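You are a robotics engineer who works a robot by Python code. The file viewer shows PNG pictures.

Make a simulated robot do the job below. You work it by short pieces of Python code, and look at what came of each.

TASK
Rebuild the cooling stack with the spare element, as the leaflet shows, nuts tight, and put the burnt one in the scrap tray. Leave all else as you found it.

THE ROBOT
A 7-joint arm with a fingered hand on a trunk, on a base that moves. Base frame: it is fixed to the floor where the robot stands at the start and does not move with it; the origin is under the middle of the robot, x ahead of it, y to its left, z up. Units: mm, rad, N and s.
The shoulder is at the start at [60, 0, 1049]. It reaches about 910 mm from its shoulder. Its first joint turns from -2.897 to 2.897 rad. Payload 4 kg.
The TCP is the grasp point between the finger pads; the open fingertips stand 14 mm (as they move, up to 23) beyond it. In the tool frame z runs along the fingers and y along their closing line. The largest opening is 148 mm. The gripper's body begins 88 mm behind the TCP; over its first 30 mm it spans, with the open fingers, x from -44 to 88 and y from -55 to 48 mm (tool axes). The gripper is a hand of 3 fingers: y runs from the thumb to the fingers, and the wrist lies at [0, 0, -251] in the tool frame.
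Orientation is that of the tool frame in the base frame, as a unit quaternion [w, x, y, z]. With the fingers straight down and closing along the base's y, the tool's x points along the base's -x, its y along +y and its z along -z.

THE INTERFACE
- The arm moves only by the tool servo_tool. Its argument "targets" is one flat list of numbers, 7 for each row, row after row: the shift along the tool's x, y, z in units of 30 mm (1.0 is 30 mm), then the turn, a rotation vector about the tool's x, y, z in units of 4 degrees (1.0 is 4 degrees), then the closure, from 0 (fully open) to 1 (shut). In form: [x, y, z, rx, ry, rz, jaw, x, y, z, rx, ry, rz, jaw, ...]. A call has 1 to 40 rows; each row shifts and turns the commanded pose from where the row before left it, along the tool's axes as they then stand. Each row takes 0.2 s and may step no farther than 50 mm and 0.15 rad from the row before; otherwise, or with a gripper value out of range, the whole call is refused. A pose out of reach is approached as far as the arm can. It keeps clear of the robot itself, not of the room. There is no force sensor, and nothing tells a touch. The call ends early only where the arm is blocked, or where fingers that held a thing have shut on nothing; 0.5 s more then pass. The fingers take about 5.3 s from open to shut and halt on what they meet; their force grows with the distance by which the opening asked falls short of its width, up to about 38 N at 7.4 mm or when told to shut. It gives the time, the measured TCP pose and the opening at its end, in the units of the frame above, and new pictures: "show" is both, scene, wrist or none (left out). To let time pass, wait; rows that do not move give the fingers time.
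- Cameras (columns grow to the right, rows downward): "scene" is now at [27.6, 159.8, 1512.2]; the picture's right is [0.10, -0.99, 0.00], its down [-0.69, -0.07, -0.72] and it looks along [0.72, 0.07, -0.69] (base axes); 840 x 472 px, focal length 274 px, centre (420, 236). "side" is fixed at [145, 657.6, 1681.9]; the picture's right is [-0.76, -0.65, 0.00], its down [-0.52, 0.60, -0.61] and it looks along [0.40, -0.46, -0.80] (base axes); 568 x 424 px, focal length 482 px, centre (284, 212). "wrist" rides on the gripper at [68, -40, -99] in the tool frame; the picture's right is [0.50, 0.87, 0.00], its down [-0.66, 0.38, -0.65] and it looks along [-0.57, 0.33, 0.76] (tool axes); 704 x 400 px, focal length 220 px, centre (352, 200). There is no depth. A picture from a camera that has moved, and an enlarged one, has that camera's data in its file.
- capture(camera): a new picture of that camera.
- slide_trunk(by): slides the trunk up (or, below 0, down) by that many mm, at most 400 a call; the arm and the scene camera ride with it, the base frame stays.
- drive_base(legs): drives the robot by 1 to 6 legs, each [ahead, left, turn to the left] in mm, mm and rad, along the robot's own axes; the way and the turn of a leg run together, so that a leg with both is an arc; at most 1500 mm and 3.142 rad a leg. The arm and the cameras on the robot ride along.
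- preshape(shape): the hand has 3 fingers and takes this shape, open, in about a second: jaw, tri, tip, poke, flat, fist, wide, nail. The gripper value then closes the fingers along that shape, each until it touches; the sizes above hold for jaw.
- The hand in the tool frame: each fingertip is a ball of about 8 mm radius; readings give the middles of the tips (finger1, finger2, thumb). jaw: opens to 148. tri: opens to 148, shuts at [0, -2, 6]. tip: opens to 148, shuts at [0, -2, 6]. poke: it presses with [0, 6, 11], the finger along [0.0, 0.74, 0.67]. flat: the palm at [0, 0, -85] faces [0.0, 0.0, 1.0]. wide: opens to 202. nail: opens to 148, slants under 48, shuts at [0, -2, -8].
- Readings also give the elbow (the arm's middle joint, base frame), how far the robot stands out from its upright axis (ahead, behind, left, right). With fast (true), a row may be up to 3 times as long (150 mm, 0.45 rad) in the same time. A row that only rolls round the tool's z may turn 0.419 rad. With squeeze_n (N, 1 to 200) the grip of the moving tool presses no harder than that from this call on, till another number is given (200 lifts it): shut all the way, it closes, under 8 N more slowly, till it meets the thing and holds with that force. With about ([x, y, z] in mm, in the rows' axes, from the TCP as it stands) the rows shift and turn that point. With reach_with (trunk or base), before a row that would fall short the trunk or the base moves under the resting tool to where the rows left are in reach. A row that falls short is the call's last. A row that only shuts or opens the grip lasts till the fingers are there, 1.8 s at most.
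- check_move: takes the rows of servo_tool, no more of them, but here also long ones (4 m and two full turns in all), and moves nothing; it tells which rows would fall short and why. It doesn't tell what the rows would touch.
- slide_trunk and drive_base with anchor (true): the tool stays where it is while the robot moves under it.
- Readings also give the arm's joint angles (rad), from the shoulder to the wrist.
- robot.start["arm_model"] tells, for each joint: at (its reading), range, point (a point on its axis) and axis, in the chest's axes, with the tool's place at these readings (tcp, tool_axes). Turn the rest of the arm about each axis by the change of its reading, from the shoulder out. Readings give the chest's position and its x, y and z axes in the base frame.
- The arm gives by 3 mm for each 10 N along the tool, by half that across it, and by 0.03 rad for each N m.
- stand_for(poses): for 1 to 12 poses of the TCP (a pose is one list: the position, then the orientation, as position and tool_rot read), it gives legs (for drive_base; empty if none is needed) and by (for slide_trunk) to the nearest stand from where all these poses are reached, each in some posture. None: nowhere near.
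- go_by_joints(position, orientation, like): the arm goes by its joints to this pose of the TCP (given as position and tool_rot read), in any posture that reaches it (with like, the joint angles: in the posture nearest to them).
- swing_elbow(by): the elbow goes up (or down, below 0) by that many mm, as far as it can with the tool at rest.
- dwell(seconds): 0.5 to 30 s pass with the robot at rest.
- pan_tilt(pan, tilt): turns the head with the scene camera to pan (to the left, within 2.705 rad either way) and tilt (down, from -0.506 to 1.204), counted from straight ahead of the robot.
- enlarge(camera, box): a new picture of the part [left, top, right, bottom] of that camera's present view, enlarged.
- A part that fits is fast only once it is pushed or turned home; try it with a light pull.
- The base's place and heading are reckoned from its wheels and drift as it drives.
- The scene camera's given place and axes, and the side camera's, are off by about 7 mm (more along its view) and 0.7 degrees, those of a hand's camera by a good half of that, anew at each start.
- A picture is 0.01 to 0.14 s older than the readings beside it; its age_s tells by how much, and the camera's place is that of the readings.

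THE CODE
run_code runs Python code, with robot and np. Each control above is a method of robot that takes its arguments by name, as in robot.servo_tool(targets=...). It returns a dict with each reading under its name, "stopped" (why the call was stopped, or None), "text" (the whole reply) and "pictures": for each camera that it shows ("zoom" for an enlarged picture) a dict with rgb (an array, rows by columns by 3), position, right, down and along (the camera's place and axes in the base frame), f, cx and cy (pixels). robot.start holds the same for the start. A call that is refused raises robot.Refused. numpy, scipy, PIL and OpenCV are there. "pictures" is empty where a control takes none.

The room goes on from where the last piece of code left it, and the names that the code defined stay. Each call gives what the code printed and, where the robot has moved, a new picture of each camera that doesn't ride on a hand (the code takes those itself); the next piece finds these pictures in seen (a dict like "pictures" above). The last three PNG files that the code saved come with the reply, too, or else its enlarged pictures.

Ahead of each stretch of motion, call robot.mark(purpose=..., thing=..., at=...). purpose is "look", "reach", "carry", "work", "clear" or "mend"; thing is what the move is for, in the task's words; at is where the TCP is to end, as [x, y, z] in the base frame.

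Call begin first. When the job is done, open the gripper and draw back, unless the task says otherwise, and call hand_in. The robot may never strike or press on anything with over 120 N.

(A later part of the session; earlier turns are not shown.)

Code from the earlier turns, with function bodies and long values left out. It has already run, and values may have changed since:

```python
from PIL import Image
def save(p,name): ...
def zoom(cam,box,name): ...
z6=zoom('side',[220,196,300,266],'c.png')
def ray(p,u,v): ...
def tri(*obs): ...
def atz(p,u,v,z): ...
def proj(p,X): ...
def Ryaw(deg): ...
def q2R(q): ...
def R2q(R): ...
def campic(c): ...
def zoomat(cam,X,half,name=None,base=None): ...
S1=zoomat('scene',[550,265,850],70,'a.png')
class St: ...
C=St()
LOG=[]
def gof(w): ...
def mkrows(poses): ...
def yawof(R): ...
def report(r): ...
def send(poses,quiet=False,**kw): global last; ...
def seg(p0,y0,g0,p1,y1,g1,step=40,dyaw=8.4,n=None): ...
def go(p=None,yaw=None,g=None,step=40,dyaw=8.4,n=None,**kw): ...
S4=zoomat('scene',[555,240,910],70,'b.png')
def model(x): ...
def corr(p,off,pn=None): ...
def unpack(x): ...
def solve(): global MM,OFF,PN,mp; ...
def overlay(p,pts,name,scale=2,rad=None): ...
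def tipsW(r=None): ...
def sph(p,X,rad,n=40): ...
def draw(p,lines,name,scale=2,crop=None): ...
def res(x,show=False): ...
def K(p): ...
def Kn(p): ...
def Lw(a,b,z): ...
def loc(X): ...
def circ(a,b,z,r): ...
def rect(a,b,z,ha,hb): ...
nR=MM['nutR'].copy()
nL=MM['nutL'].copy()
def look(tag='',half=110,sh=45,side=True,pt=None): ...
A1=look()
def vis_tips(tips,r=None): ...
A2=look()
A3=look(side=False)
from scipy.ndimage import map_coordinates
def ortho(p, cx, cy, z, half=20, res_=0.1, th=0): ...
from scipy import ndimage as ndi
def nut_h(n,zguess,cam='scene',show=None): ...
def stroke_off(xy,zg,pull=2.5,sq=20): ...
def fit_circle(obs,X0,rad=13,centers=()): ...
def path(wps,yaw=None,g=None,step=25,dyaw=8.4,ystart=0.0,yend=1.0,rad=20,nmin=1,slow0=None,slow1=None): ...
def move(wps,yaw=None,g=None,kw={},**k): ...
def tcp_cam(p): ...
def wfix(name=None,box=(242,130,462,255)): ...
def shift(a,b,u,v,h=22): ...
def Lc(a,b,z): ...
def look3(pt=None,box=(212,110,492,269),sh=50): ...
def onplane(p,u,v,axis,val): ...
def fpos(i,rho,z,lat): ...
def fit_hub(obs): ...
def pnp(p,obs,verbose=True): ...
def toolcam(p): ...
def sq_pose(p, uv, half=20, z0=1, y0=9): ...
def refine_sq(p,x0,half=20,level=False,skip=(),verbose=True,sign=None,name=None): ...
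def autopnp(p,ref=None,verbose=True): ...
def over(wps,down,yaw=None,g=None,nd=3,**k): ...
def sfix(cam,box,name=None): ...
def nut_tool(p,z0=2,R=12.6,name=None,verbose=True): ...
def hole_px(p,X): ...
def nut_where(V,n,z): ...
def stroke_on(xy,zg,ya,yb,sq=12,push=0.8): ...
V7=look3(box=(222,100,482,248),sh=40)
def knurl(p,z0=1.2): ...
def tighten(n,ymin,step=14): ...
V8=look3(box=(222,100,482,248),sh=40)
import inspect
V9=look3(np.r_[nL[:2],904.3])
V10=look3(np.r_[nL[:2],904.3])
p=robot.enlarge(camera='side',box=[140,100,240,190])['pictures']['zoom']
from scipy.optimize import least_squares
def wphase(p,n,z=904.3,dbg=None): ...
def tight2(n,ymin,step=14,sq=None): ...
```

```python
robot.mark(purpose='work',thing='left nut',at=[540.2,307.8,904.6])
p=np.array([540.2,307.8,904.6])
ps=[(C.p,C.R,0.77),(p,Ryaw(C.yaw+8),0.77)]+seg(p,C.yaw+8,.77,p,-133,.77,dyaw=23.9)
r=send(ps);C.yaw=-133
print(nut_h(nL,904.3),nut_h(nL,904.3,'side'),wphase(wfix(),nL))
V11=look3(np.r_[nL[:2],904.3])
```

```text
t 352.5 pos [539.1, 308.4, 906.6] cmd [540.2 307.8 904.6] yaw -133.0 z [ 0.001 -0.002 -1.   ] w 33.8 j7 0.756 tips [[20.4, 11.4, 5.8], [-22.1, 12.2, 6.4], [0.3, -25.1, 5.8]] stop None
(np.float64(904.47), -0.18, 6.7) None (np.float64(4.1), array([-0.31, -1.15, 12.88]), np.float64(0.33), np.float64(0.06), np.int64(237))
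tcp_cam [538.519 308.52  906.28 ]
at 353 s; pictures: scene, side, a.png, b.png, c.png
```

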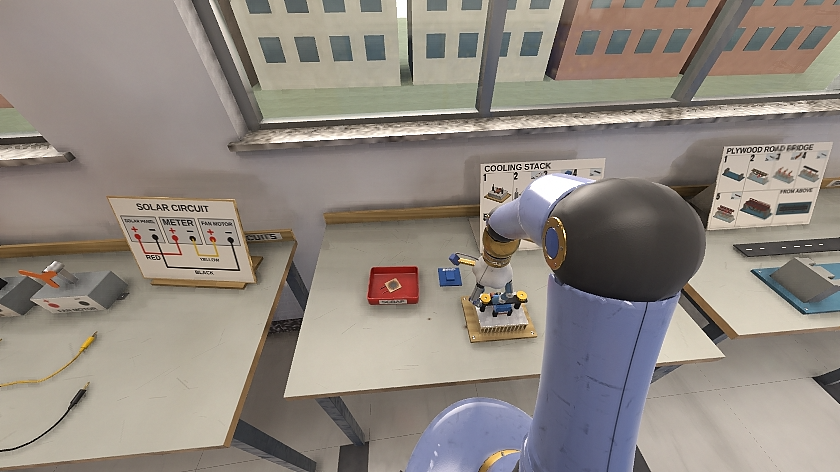

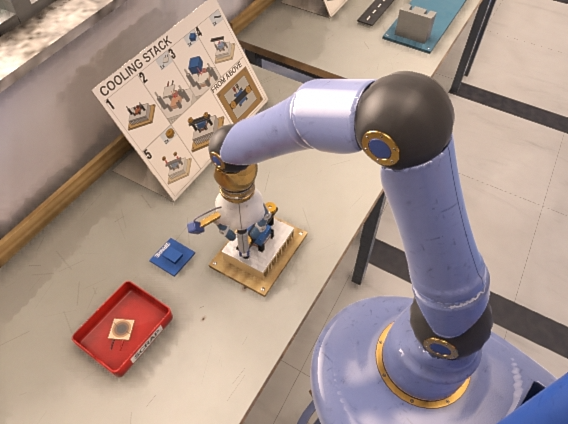

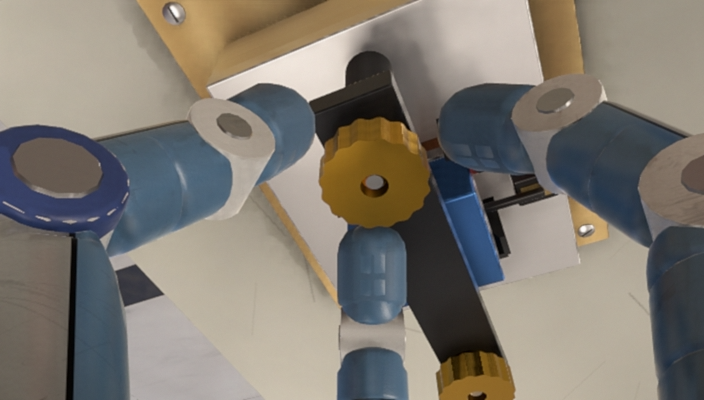

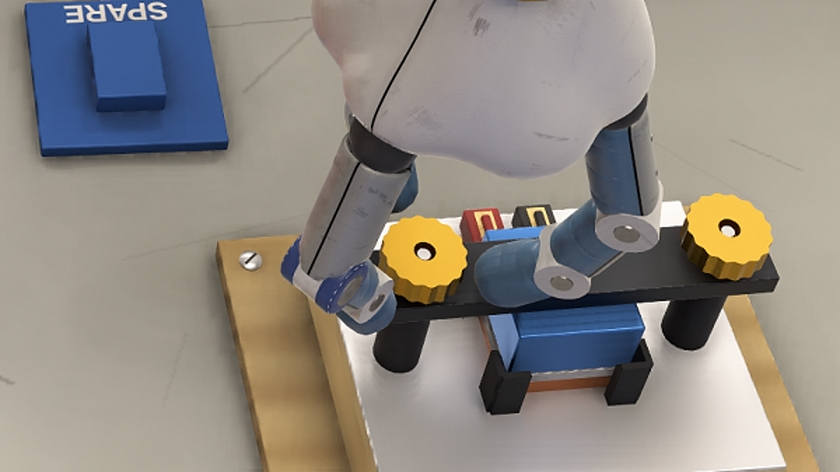

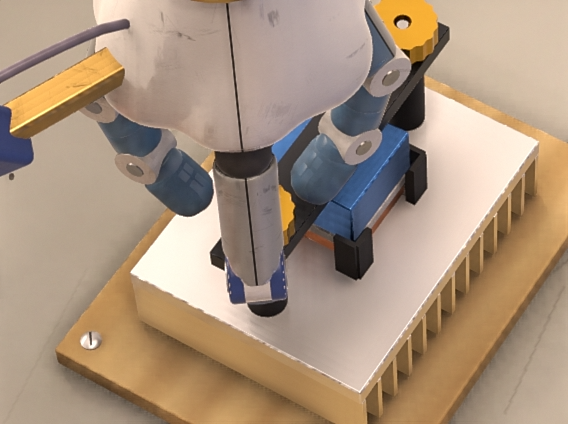

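```python
def ispic(v): return isinstance(v,dict) and 'rgb' in v and 'position' in v
out=[]
for k,v in list(globals().items()):
    if ispic(v): out.append((k,v))
    elif isinstance(v,(list,tuple)) and len(v) and any(ispic(x) for x in v):
        out+= [(f'{k}[{i}]',x) for i,x in enumerate(v) if ispic(x)]
    elif isinstance(v,dict) and any(ispic(x) for x in v.values()):
        out+= [(f'{k}[{i!r}]',x) for i,x in v.items() if ispic(x)]
for k,v in out:
    if v['rgb'].shape[1]!=704: print(k,v['rgb'].shape,round(v['f']),np.round(v['position'],1),np.round(v.get('tp',[0]),0))
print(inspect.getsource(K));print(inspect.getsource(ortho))
```

```text
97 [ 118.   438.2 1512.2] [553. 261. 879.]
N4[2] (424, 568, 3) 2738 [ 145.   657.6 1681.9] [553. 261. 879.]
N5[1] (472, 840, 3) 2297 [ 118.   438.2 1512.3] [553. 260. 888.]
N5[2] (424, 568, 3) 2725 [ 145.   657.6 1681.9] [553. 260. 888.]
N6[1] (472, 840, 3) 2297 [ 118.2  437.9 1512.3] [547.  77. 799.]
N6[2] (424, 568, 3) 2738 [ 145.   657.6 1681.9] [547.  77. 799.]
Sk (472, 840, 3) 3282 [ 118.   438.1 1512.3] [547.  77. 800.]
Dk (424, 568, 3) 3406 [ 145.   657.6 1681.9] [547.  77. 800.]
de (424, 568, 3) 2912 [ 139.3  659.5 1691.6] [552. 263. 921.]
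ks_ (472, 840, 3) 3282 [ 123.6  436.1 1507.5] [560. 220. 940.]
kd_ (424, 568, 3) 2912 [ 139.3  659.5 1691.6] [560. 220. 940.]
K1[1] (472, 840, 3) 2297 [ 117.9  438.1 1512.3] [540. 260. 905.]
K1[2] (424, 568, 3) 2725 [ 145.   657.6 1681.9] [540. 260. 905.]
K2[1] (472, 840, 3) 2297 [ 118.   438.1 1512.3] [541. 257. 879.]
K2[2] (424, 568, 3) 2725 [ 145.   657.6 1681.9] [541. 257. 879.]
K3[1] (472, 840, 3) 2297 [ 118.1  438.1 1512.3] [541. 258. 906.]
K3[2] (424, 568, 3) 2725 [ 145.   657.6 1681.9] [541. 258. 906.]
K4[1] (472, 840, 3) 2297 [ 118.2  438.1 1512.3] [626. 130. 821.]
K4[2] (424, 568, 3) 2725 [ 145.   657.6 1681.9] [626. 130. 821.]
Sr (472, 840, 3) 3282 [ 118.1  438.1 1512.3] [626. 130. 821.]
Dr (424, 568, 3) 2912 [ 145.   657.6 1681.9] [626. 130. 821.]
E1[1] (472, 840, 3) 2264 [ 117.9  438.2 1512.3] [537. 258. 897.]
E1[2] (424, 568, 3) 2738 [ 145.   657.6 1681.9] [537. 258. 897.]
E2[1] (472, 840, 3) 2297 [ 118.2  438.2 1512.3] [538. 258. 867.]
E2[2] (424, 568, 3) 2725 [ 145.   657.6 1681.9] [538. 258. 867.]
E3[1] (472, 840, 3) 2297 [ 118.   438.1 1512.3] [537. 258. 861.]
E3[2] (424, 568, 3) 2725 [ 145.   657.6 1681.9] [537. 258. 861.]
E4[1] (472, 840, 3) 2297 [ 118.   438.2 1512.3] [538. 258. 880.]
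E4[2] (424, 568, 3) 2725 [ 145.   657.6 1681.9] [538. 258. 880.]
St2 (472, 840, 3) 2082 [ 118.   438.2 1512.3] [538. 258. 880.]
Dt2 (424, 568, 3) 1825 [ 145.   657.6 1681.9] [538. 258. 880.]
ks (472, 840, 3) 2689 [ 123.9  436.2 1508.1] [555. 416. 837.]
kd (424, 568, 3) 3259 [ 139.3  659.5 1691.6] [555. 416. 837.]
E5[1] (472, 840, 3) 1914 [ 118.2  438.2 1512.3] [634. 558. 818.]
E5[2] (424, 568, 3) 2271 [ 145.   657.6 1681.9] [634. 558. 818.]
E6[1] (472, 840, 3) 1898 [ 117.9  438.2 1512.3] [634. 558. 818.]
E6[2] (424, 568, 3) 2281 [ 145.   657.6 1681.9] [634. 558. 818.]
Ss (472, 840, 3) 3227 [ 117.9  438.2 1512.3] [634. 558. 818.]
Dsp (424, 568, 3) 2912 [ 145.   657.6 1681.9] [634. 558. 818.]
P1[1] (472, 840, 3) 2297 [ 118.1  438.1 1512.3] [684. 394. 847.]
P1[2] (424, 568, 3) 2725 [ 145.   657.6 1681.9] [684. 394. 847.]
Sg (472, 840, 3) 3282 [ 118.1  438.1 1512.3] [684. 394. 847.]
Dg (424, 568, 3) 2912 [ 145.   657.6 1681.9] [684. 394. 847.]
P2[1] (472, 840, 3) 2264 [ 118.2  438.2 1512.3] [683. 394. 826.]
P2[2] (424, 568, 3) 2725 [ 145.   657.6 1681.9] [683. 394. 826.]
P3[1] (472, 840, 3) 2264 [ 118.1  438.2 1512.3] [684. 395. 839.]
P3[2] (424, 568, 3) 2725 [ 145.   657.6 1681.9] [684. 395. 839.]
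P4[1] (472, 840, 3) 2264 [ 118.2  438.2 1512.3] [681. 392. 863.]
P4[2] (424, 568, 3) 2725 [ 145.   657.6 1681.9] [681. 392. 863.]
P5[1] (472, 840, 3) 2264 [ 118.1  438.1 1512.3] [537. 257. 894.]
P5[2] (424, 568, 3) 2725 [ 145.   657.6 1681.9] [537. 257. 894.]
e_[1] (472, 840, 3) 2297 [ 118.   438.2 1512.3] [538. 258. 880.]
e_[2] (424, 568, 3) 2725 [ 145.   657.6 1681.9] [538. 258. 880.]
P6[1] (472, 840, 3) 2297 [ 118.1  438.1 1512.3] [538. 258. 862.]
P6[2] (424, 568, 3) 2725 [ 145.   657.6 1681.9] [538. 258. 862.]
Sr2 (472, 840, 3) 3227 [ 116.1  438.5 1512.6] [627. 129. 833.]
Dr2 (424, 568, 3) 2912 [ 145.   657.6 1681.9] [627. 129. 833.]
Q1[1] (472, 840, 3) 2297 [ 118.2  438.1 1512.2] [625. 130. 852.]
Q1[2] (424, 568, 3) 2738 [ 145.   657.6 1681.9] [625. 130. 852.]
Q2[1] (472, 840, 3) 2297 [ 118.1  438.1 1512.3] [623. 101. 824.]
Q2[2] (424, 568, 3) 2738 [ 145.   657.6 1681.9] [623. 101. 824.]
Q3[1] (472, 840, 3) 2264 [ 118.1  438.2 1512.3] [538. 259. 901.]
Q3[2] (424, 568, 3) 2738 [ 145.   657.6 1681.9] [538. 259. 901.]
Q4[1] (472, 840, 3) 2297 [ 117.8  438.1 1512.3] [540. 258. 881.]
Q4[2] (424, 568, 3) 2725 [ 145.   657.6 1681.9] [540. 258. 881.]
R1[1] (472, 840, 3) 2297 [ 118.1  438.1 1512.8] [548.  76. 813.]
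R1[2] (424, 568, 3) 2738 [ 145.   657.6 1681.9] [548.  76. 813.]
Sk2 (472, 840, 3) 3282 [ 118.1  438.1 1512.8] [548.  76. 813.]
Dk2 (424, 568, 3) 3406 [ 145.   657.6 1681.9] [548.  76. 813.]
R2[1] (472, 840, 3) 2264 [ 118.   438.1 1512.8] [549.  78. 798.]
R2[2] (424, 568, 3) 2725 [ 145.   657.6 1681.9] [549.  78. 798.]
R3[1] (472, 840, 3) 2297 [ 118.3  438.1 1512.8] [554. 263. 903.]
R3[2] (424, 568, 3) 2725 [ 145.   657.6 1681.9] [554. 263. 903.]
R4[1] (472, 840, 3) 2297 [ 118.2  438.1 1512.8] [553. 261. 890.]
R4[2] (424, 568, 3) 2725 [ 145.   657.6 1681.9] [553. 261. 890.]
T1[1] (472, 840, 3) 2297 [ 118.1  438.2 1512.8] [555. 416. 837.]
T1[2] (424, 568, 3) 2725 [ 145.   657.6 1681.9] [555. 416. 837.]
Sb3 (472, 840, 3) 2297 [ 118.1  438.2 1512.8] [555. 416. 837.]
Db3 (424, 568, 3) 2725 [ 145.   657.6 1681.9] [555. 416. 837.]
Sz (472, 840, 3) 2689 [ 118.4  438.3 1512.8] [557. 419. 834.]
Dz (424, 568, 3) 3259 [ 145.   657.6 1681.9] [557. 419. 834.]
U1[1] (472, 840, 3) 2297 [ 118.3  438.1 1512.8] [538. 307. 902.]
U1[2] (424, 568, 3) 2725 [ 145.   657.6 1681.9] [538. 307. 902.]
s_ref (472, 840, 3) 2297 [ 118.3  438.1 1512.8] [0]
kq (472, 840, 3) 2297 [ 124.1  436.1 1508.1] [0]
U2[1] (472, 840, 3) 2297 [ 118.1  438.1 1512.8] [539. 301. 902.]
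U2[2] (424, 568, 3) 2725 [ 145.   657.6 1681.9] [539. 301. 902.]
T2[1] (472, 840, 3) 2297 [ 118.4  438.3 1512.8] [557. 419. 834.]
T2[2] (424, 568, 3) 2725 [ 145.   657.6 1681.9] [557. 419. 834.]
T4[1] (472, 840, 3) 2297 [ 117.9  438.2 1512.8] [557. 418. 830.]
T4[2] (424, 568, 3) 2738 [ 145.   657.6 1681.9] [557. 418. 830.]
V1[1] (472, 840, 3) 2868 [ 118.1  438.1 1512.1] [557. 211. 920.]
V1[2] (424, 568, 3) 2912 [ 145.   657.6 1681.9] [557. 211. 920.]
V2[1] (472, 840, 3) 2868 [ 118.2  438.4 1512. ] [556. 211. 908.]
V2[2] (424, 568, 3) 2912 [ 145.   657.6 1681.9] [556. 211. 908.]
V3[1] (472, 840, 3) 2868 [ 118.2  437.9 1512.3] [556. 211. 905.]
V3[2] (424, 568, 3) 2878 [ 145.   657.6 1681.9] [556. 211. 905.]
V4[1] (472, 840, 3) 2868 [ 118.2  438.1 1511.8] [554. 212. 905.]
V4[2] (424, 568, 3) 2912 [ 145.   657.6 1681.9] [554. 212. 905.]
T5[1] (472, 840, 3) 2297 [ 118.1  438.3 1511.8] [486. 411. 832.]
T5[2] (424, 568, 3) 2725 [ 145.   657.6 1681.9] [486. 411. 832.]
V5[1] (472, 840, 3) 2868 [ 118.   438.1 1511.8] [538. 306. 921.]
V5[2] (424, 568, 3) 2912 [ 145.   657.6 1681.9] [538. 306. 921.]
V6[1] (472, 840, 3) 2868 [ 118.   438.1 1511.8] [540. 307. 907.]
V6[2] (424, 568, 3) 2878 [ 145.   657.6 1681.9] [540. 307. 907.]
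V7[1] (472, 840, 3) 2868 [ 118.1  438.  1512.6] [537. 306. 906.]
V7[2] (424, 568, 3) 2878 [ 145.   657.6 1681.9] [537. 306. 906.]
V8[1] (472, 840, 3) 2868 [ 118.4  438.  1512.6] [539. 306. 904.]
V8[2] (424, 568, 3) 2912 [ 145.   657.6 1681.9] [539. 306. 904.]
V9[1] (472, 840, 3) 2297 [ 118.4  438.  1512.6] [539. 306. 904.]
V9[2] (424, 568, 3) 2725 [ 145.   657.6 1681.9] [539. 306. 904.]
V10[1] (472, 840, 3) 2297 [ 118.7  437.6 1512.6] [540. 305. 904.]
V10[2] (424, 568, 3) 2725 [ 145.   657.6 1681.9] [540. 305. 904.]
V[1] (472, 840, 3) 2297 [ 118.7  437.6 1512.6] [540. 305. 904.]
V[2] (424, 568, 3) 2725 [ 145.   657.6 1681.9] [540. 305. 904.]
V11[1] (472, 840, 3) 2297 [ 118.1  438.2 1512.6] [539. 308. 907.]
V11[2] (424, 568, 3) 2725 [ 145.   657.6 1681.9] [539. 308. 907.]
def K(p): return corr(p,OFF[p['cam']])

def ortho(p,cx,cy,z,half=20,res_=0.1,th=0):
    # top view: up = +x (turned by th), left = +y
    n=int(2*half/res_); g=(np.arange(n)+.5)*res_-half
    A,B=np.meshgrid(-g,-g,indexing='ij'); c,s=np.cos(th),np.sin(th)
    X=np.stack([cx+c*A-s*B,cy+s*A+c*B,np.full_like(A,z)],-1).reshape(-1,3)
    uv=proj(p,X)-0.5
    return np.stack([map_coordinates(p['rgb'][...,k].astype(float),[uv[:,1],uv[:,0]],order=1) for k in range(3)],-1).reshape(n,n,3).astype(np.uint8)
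at 353 s; pictures: none, as the robot has not moved
```

```python
for k,v in out[:110]:
    if v['f']>1500 and v['rgb'].shape[1]!=704:
        H,Wd=v['rgb'].shape[:2]
        vis=[bool(0<proj(v,n)[0]<Wd and 0<proj(v,n)[1]<H) for n in (nL,nR)]
        if any(vis): print(k,Wd,round(v['f']),np.round(v['position'],1),np.round(v.get('tp',[0]),0),vis)
```

```text
z2 840 1613 [  27.6  159.8 1512.2] [0] [True, True]
z3 568 1858 [ 145.   657.6 1681.9] [0] [True, True]
z5 840 2088 [  27.6  159.8 1512.2] [0] [True, False]
z6 568 2919 [ 145.   657.6 1681.9] [0] [True, True]
z7 840 1613 [  27.6  159.8 1512.2] [0] [True, True]
S1 840 1634 [ 118.1  438.9 1512.2] [ 512.  145. 1095.] [True, True]
S4 840 1634 [ 117.8  438.1 1512.2] [560. 220. 940.] [True, True]
D4 568 1955 [ 145.   657.6 1681.9] [560. 220. 940.] [True, True]
St_ 840 3282 [ 117.8  438.1 1512.2] [560. 220. 940.] [False, True]
Dt 568 2912 [ 145.   657.6 1681.9] [560. 220. 940.] [False, True]
T3[1] 840 2297 [ 118.1  438.2 1512.8] [558. 417. 816.] [True, False]
A1[1] 840 2552 [ 118.1  438.1 1512.2] [555. 211. 906.] [True, True]
A1[2] 568 2912 [ 145.   657.6 1681.9] [555. 211. 906.] [True, True]
s 840 2297 [ 118.1  438.1 1512.8] [0] [True, True]
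A2[1] 840 2552 [ 118.4  438.1 1512.2] [554. 213. 905.] [True, True]
A2[2] 568 2912 [ 145.   657.6 1681.9] [554. 213. 905.] [True, True]
A3[1] 840 2552 [ 118.   438.1 1512.2] [554. 213. 906.] [True, True]
A4[1] 840 2531 [ 118.7  438.4 1511.9] [556. 214. 906.] [True, True]
A5[1] 840 2552 [ 118.3  438.1 1512.5] [553. 213. 907.] [True, True]
A6[1] 840 2531 [ 118.3  438.5 1512.1] [555. 213. 912.] [True, True]
Dn 568 2912 [ 145.   657.6 1681.9] [555. 213. 912.] [False, True]
B1[1] 840 2531 [ 118.1  438.2 1512.1] [558. 416. 839.] [True, False]
Ds 568 3406 [ 145.   657.6 1681.9] [558. 416. 839.] [False, True]
B2[1] 840 2531 [ 118.1  438.2 1512.1] [558. 415. 818.] [True, False]
B3[1] 840 2531 [ 118.1  438.2 1512.1] [558. 415. 818.] [True, False]
B4[1] 840 2552 [ 118.   438.2 1512.1] [538. 307. 906.] [True, True]
B4[2] 568 2912 [ 145.   657.6 1681.9] [538. 307. 906.] [True, False]
Sp 840 1914 [ 118.   438.2 1512.1] [538. 307. 906.] [True, False]
Dp 568 2271 [ 145.   657.6 1681.9] [538. 307. 906.] [True, False]
B5[1] 840 2552 [ 118.4  438.7 1511.6] [538. 308. 906.] [True, True]
B6[1] 840 2531 [ 118.3  438.  1512.3] [538. 307. 910.] [True, True]
B6[2] 568 2912 [ 145.   657.6 1681.9] [538. 307. 910.] [True, True]
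Sb 840 2297 [ 118.   438.2 1512.3] [488. 412. 814.] [True, True]
Db 568 2725 [ 145.   657.6 1681.9] [488. 412. 814.] [True, True]
Sb2 840 2297 [ 118.3  438.1 1512.3] [552. 262. 894.] [True, True]
Db2 568 2725 [ 145.   657.6 1681.9] [552. 262. 894.] [True, True]
G1[1] 840 2297 [ 117.9  438.1 1512.3] [552. 261. 894.] [True, True]
G1[2] 568 2738 [ 145.   657.6 1681.9] [552. 261. 894.] [True, True]
G2[1] 840 2264 [ 118.   438.2 1512.3] [552. 263. 921.] [True, True]
G2[2] 568 2725 [ 145.   657.6 1681.9] [552. 263. 921.] [True, True]
Se 840 3796 [ 118.   438.2 1512.3] [552. 263. 921.] [True, True]
De 568 2912 [ 145.   657.6 1681.9] [552. 263. 921.] [True, True]
G3[1] 840 2264 [ 118.   438.1 1512.4] [551. 261. 895.] [True, True]
G3[2] 568 2738 [ 145.   657.6 1681.9] [551. 261. 895.] [True, True]
G4[1] 840 2297 [ 118.6  438.3 1512.2] [556. 262. 897.] [True, True]
G4[2] 568 2738 [ 145.   657.6 1681.9] [556. 262. 897.] [True, True]
G5[1] 840 2297 [ 118.1  438.2 1512.3] [554. 262. 921.] [True, True]
G5[2] 568 2725 [ 145.   657.6 1681.9] [554. 262. 921.] [True, True]
G6[1] 840 2297 [ 118.2  438.1 1512.3] [555. 210. 892.] [True, True]
G6[2] 568 2725 [ 145.   657.6 1681.9] [555. 210. 892.] [True, True]
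G7[1] 840 2297 [ 118.1  437.9 1512.3] [555. 210. 890.] [True, True]
G7[2] 568 2738 [ 145.   657.6 1681.9] [555. 210. 890.] [True, True]
G8[1] 840 2297 [ 118.1  437.8 1512.3] [555. 209. 918.] [True, True]
G8[2] 568 2725 [ 145.   657.6 1681.9] [555. 209. 918.] [True, True]
at 353 s; pictures: none, as the robot has not moved
```

```python
import cv2
def shift(a,b,mask=None):
    g=lambda x:cv2.GaussianBlur(cv2.cvtColor(x,cv2.COLOR_RGB2GRAY).astype(np.float32),(0,0),1.5)
    M=np.eye(2,3,dtype=np.float32)
    cc,M=cv2.findTransformECC(g(a),g(b),M,cv2.MOTION_TRANSLATION,(3,100,1e-6),mask,1)
    return np.array([-M[1,2],-M[0,2]])*.1,cc
def relh(p0,p1,n,ref):
    q0,q1=K(p0),K(p1)
    d1,c1=shift(ortho(q0,n[0],n[1],904.3,half=8),ortho(q1,n[0],n[1],904.3,half=8))
    d0,c0=shift(ortho(q0,*ref,half=10),ortho(q1,*ref,half=10))
    w0,w1=wphase(p0,n),wphase(p1,n)
    h=np.array(n[:2])-q1['position'][:2]; D=np.linalg.norm(h); h/=D;s=(q1['position'][2]-904.3)/D
    return dict(ref=np.round(d0,2),c0=round(c0,3),outline=np.round(w1[1][:2]-w0[1][:2],2),dz=round(float((w1[1][:2]-w0[1][:2]-d0)@h*s),2),ph=(w0[0],w1[0]))
z6['cam']='side'
def back(p,uv,z):
    q=K(p);d=q['along']+q['right']*(uv[0]-q['cx'])/q['f']+q['down']*(uv[1]-q['cy'])/q['f'];return q['position']+d*(z-q['position'][2])/d[2]
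ref=back(V11[1],(500,395),860);print(ref)
for p0 in (A1[1],A2[1],A3[1],S1,S4,V7[1]):
    try: print(relh(p0,V11[1],nL,ref))
    except Exception as e: print(e)
print('R',relh(S1,V11[1],nR,ref),relh(S4,V11[1],nR,ref))
row1=[ortho(K(p_),nL[0],nL[1],904.3,half=22) for p_ in (A1[1],V7[1],V11[1])]
row2=[ortho(K(p_),nL[0],nL[1],904.3,half=22) for p_ in (z6,V9[2],V10[2])]
Image.fromarray(np.vstack([np.hstack(row1),np.hstack(row2)])).save('a.png')
```

```text
[517.445 278.215 860.   ]
{'ref': array([0.27, 0.06], dtype=float32), 'c0': 0.993, 'outline': array([0.16, 0.07]), 'dz': -0.15, 'ph': (np.float64(10.5), np.float64(5.5))}
{'ref': array([0.28, 0.01], dtype=float32), 'c0': 0.993, 'outline': array([0.13, 0.04]), 'dz': -0.21, 'ph': (np.float64(10.6), np.float64(5.5))}
{'ref': array([0.33, 0.04], dtype=float32), 'c0': 0.986, 'outline': array([0.19, 0.06]), 'dz': -0.19, 'ph': (np.float64(10.7), np.float64(5.5))}
{'ref': array([0.07, 0.16], dtype=float32), 'c0': 0.995, 'outline': array([0.18, 0.27]), 'dz': 0.11, 'ph': (np.float64(10.8), np.float64(5.5))}
{'ref': array([0.07, 0.07], dtype=float32), 'c0': 0.993, 'outline': array([0.15, 0.23]), 'dz': 0.04, 'ph': (np.float64(10.7), np.float64(5.5))}
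{'ref': array([ 0.06, -0.16], dtype=float32), 'c0': 0.996, 'outline': array([-0.02, -0.12]), 'dz': -0.12, 'ph': (np.float64(15.1), np.float64(5.5))}
R {'ref': array([0.07, 0.16], dtype=float32), 'c0': 0.995, 'outline': array([0.2 , 0.09]), 'dz': 0.19, 'ph': (np.float64(10.1), np.float64(8.0))} {'ref': array([0.07, 0.07], dtype=float32), 'c0': 0.993, 'outline': array([0.16, 0.01]), 'dz': 0.13, 'ph': (np.float64(10.0), np.float64(8.0))}
at 353 s; pictures: a.png
```

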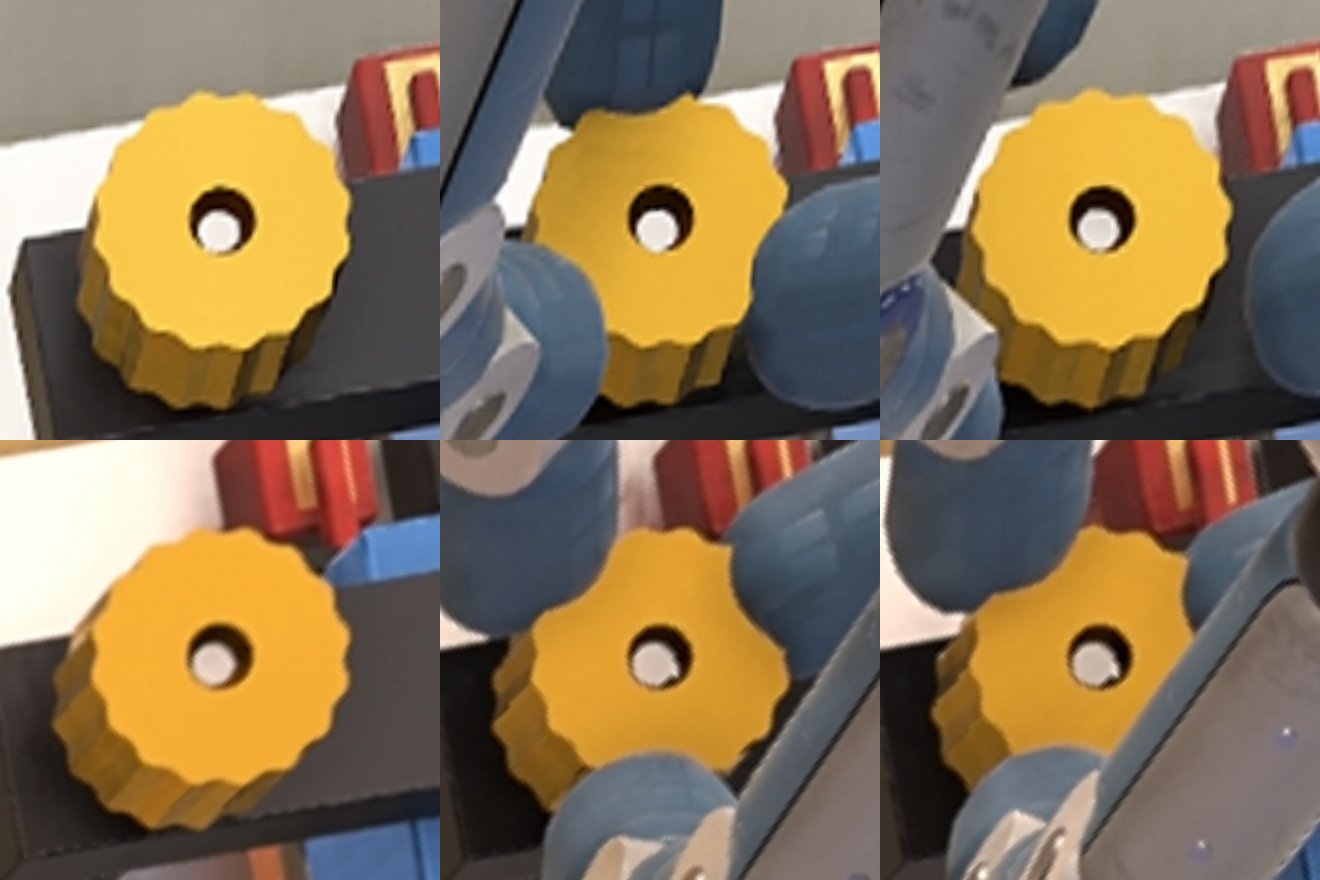

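```python
robot.mark(purpose='work',thing='left nut',at=[540.0,307.4,904.6])
p=np.array([540.0,307.4,904.6])
r=send([(C.p,C.R,1.0),(p,C.R,1.0)],squeeze_n=22)
print(wphase(wfix(),nL))
W=tight2(nL,-190)
```

```text
t 354.0 pos [538.6, 309.5, 905.9] cmd [540.  307.4 904.6] yaw -133.0 z [ 0.001 -0.002 -1.   ] w 20.7 j7 0.752 tips [[13.9, 8.4, 4.8], [-15.9, 10.2, 4.9], [0.5, -17.0, 6.4]] stop None
(np.float64(4.2), array([-1.53, -2.1 , 12.83]), np.float64(0.35), np.float64(0.03), np.int64(121))
yaw -147 read -146.9 nut turned 0.6 (np.float64(3.5), array([-0.82, -1.12, 12.82]), np.float64(0.36), np.float64(0.05), np.int64(216)) [537.4, 307.6, 905.4] [[17.1, 5.5, 4.6], [-13.9, 10.7, 4.6], [0.5, -17.0, 6.4]] None
at 355 s; pictures: scene, side, a.png
```

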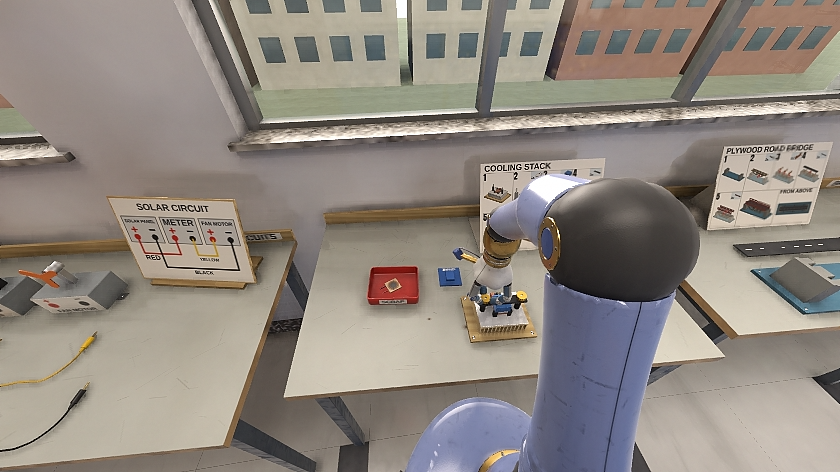

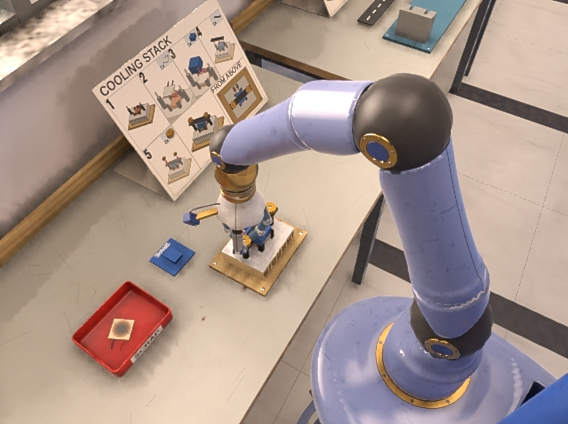

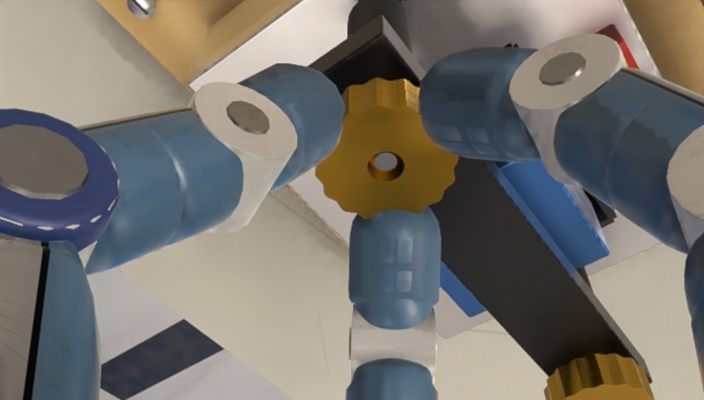

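```python
robot.mark(purpose='work',thing='left nut',at=[540.0,307.4,904.6])
W=tight2(nL,-218)
```

```text
yaw -161 read -160.5 nut turned 0.0 (np.float64(3.5), array([-0.64, -1.66, 12.79]), np.float64(0.34), np.float64(0.03), np.int64(209)) [538.9, 309.0, 904.2] [[15.8, 3.4, 5.0], [-15.2, 10.0, 5.3], [-0.8, -16.4, 4.9]] None
at 355 s; pictures: scene, side, a.png
```

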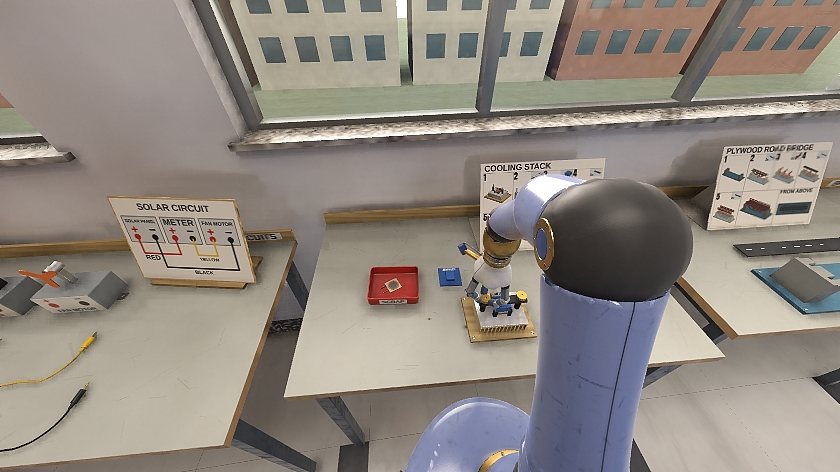

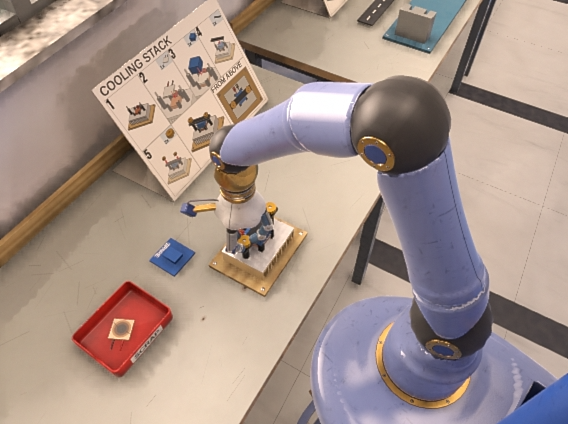

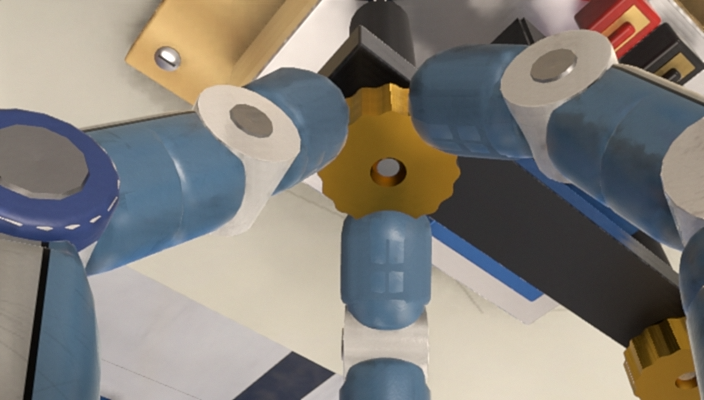

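```python
robot.mark(purpose='work',thing='left nut',at=[540.0,307.4,904.6])
W=tight2(nL,-232,sq=35)
```

```text
yaw -175 read -174.4 nut turned -0.4 (np.float64(3.8), array([ 0.94, -0.66, 12.66]), np.float64(0.34), np.float64(0.05), np.int64(208)) [539.2, 309.3, 903.7] [[16.2, 1.1, 4.1], [-12.4, 13.1, 4.3], [0.2, -14.6, 3.8]] None
at 356 s; pictures: scene, side, a.png
```

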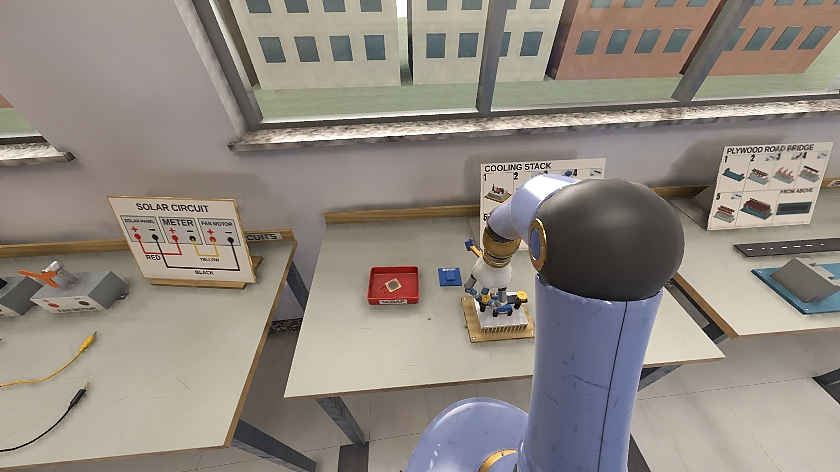

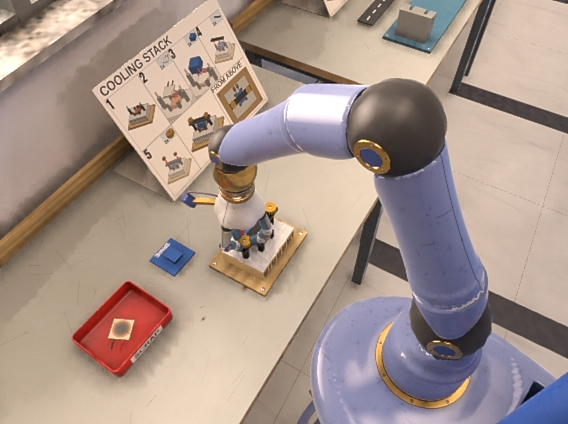

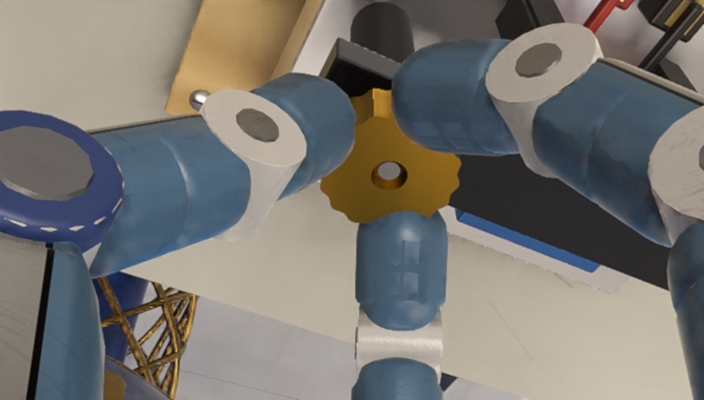

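```python
robot.mark(purpose='clear',thing='left nut',at=[540.0,307.4,935.0])
r=send([(C.p,C.R,0.73)],squeeze_n=22)
print(wphase(wfix(),nL))
pR=np.array([556.4,211.8,904.6])
robot.mark(purpose='reach',thing='right nut',at=[float(x) for x in pR])
r=over([np.r_[C.p[:2],938],np.r_[pR[:2],936]],pR,yaw=-50,g=0.73,nd=3,step=16,slow0=8,rad=10)
V12=look3(np.r_[nR[:2],904.3])
print(wphase(wfix(),nR),nut_h(nL,904.3),wphase(V12[1],nL))
```

```text
t 357.7 pos [538.1, 306.8, 904.9] cmd [540.  307.4 904.6] yaw -174.5 z [-0.002 -0.    -1.   ] w 41.9 j7 1.422 tips [[25.2, 13.8, 6.2], [-24.0, 13.9, 6.0], [0.7, -28.4, 4.8]] stop None
(np.float64(4.2), array([-1.73, -1.51, 12.89]), np.float64(0.34), np.float64(0.07), np.int64(326))
t 361.8 pos [554.1, 211.8, 905.8] cmd [556.4 211.8 904.6] yaw -49.8 z [ 0.    -0.004 -1.   ] w 39.8 j7 -0.874 tips [[25.2, 13.8, 6.2], [-24.0, 13.9, 6.0], [-0.1, -27.3, 5.8]] stop None
tcp_cam [553.789 210.544 905.636]
(np.float64(7.8), array([-0.17, -1.73, 12.8 ]), np.float64(0.33), np.float64(0.03), np.int64(381)) (np.float64(904.4), -0.21, 6.7) (np.float64(5.4), array([-0.24, -0.31, 12.86]), np.float64(0.3), np.float64(0.13), np.int64(382))
at 362 s; pictures: scene, side, a.png, b.png, c.png
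```

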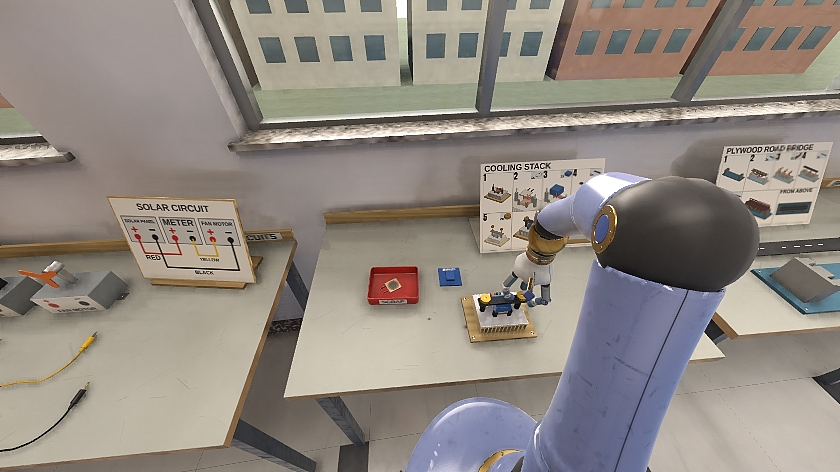

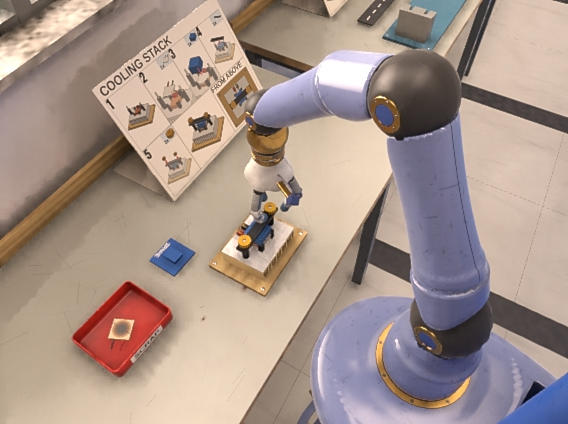

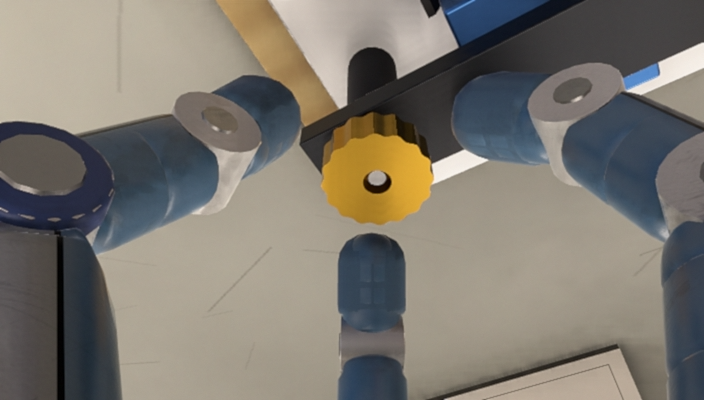

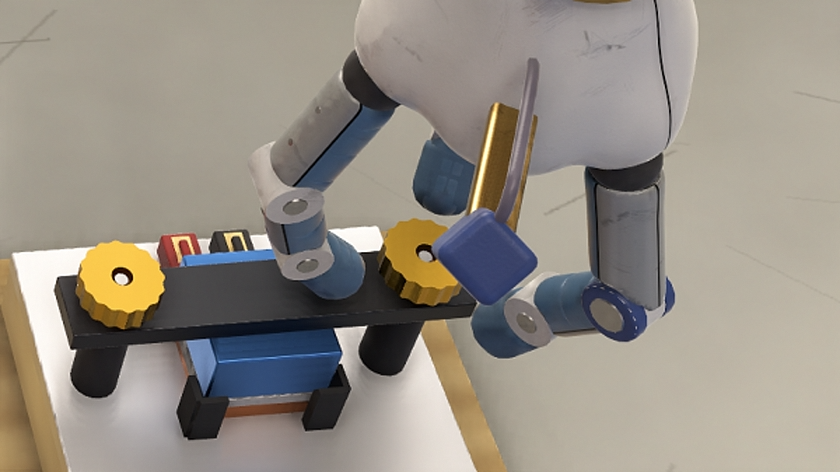

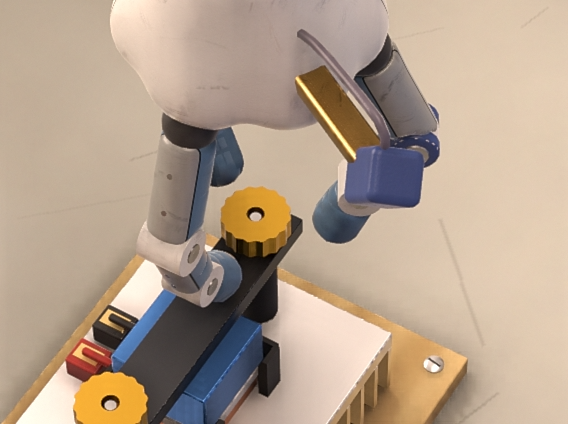

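```python
pR=np.array([556.8,212.0,904.6])
robot.mark(purpose='work',thing='right nut',at=[float(x) for x in pR])
r=send([(C.p,C.R,1.0),(pR,Ryaw(-58),1.0),(pR,Ryaw(-72),1.0),(pR,Ryaw(-86),1.0)],squeeze_n=25);C.yaw=-86
print(wphase(wfix(),nR))
W=tight2(nR,-256)
```

```text
t 364.0 pos [553.0, 210.0, 905.4] cmd [556.8 212.  904.6] yaw -85.6 z [-0.01  -0.002 -1.   ] w 19.1 j7 -0.298 tips [[16.0, 9.5, 5.1], [-15.0, 7.9, 4.8], [0.1, -15.9, 5.0]] stop None
(np.float64(18.6), array([ 0.52, -1.59, 12.76]), np.float64(0.36), np.float64(0.02), np.int64(206))
yaw -100 read -99.8 nut turned 13.4 (np.float64(5.2), array([ 0.52, -1.7 , 12.74]), np.float64(0.36), np.float64(0.02), np.int64(203)) [552.8, 210.2, 905.4] [[16.0, 9.5, 5.1], [-14.6, 8.6, 4.5], [0.1, -15.9, 5.0]] None
yaw -114 read -113.6 nut turned 12.1 (np.float64(15.6), array([-0.52, -1.01, 12.59]), np.float64(0.36), np.float64(0.02), np.int64(212)) [552.6, 210.4, 905.3] [[16.3, 7.5, 6.6], [-14.0, 8.4, 5.4], [0.1, -15.9, 5.0]] None
yaw -128 read -127.8 nut turned 12.8 (np.float64(2.8), array([-0.61,  0.56, 12.58]), np.float64(0.34), np.float64(0.02), np.int64(219)) [552.9, 212.7, 904.0] [[16.3, 7.5, 6.6], [-14.0, 8.4, 5.4], [0.1, -15.9, 5.0]] None
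yaw -142 read -141.4 nut turned 11.5 (np.float64(13.8), array([-2.05, -0.12, 12.49]), np.float64(0.36), np.float64(0.02), np.int64(178)) [552.6, 213.1, 903.9] [[16.8, 7.8, 5.5], [-13.7, 9.3, 5.3], [0.1, -15.9, 5.0]] None
yaw -156 read -155.4 nut turned 13.5 (np.float64(0.3), array([-1.27, -0.17, 12.59]), np.float64(0.35), np.float64(0.02), np.int64(219)) [553.3, 212.3, 904.7] [[16.8, 7.8, 5.5], [-13.2, 9.5, 4.2], [0.1, -15.9, 5.0]] None
yaw -170 read -169.2 nut turned 8.4 (np.float64(14.4), array([-2.15, -1.05, 12.7 ]), np.float64(0.34), np.float64(0.02), np.int64(211)) [552.2, 212.9, 904.0] [[16.6, 7.4, 6.3], [-12.8, 10.5, 4.9], [0.1, -15.9, 5.0]] None
yaw -184 read 176.4 nut turned -0.4 (np.float64(14.8), array([-1.66, -1.35, 12.66]), np.float64(0.34), np.float64(0.02), np.int64(223)) [555.5, 213.3, 904.8] [[15.7, 3.3, 5.1], [-12.8, 12.2, 5.3], [0.2, -15.0, 5.1]] None
at 369 s; pictures: scene, side, a.png
```

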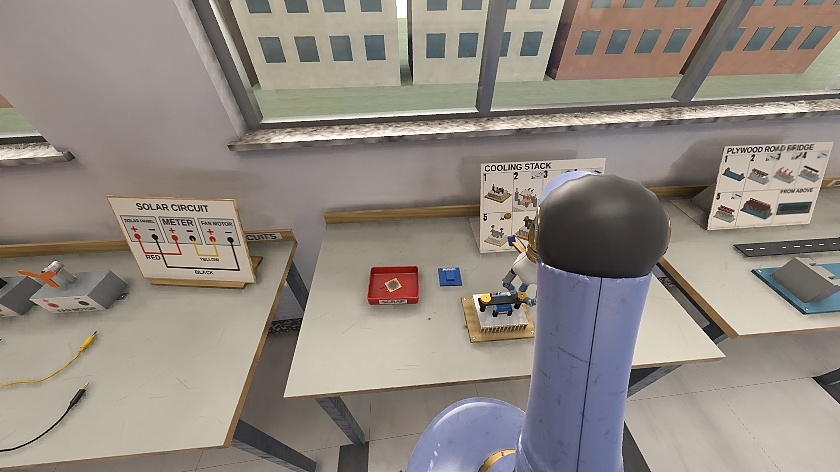

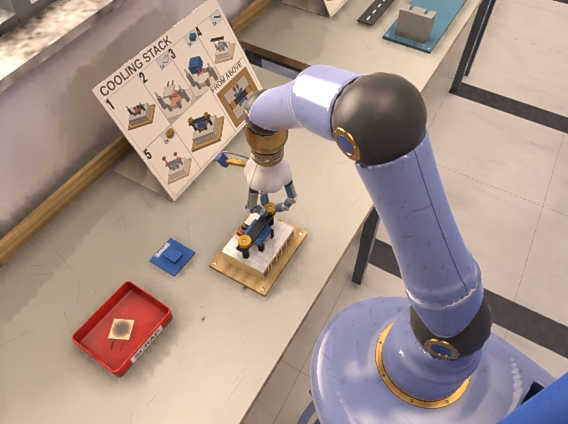

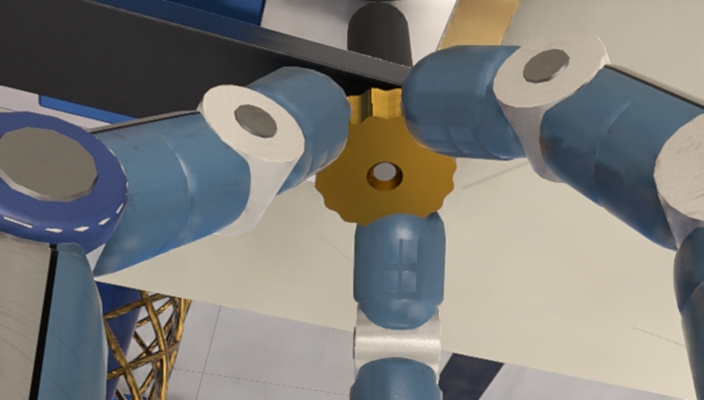

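```python
robot.mark(purpose='work',thing='right nut',at=[float(x) for x in pR])
W=tight2(nR,-242,sq=35)
```

```text
yaw -198 read 163.0 nut turned 6.8 (np.float64(8.0), array([-2.31, -0.57, 12.63]), np.float64(0.36), np.float64(0.03), np.int64(214)) [555.8, 213.7, 904.4] [[15.6, 1.6, 4.3], [-12.4, 13.9, 3.9], [0.2, -15.0, 5.1]] None
yaw -212 read 149.1 nut turned 13.3 (np.float64(17.2), array([-1.29, -1.14, 12.63]), np.float64(0.34), np.float64(0.03), np.int64(225)) [557.2, 212.3, 905.1] [[15.7, 1.6, 4.4], [-13.2, 13.0, 4.6], [0.2, -15.0, 5.1]] None
yaw -226 read 135.3 nut turned 10.3 (np.float64(6.9), array([-1.45,  0.5 , 12.72]), np.float64(0.33), np.float64(0.05), np.int64(230)) [557.4, 211.9, 905.0] [[15.7, 1.6, 4.4], [-11.8, 14.1, 3.7], [0.2, -15.0, 5.1]] None
yaw -240 read 121.3 nut turned 0.5 (np.float64(6.4), array([-2.1 , -0.16, 13.04]), np.float64(0.27), np.float64(0.1), np.int64(200)) [555.2, 213.7, 904.7] [[17.8, -1.3, 3.8], [-9.0, 16.3, 2.7], [-0.4, -13.9, 4.7]] None
at 371 s; pictures: scene, side, a.png
```

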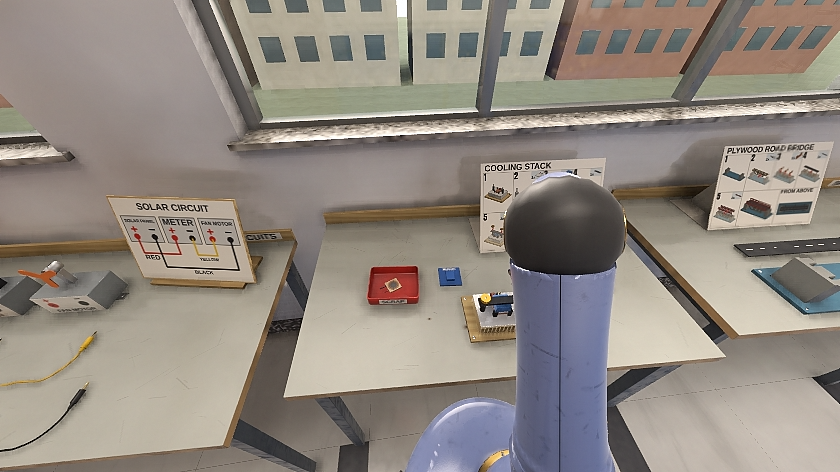

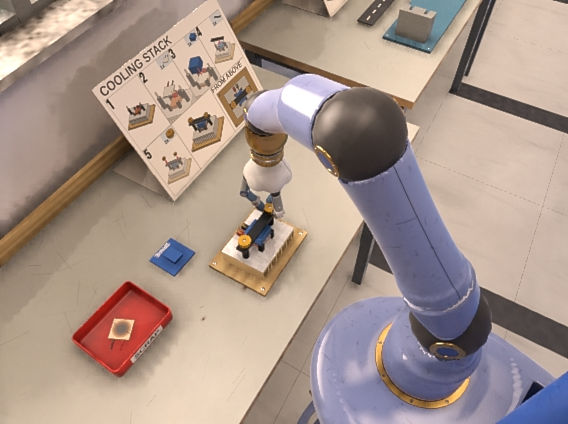

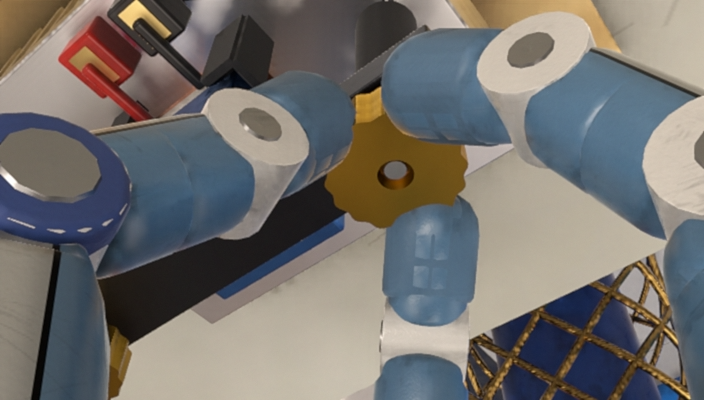

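```python
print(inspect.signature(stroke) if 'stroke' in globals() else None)
robot.mark(purpose='work',thing='right nut',at=[float(x) for x in pR])
W2=tight2(nR,-271,step=10)
V13=look3(np.r_[nR[:2],904.3])
```

```text
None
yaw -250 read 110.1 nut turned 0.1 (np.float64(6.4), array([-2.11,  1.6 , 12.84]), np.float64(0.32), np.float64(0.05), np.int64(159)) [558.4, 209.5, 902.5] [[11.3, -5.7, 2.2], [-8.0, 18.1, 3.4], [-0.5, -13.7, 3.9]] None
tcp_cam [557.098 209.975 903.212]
at 372 s; pictures: scene, side, a.png, b.png, c.png
```

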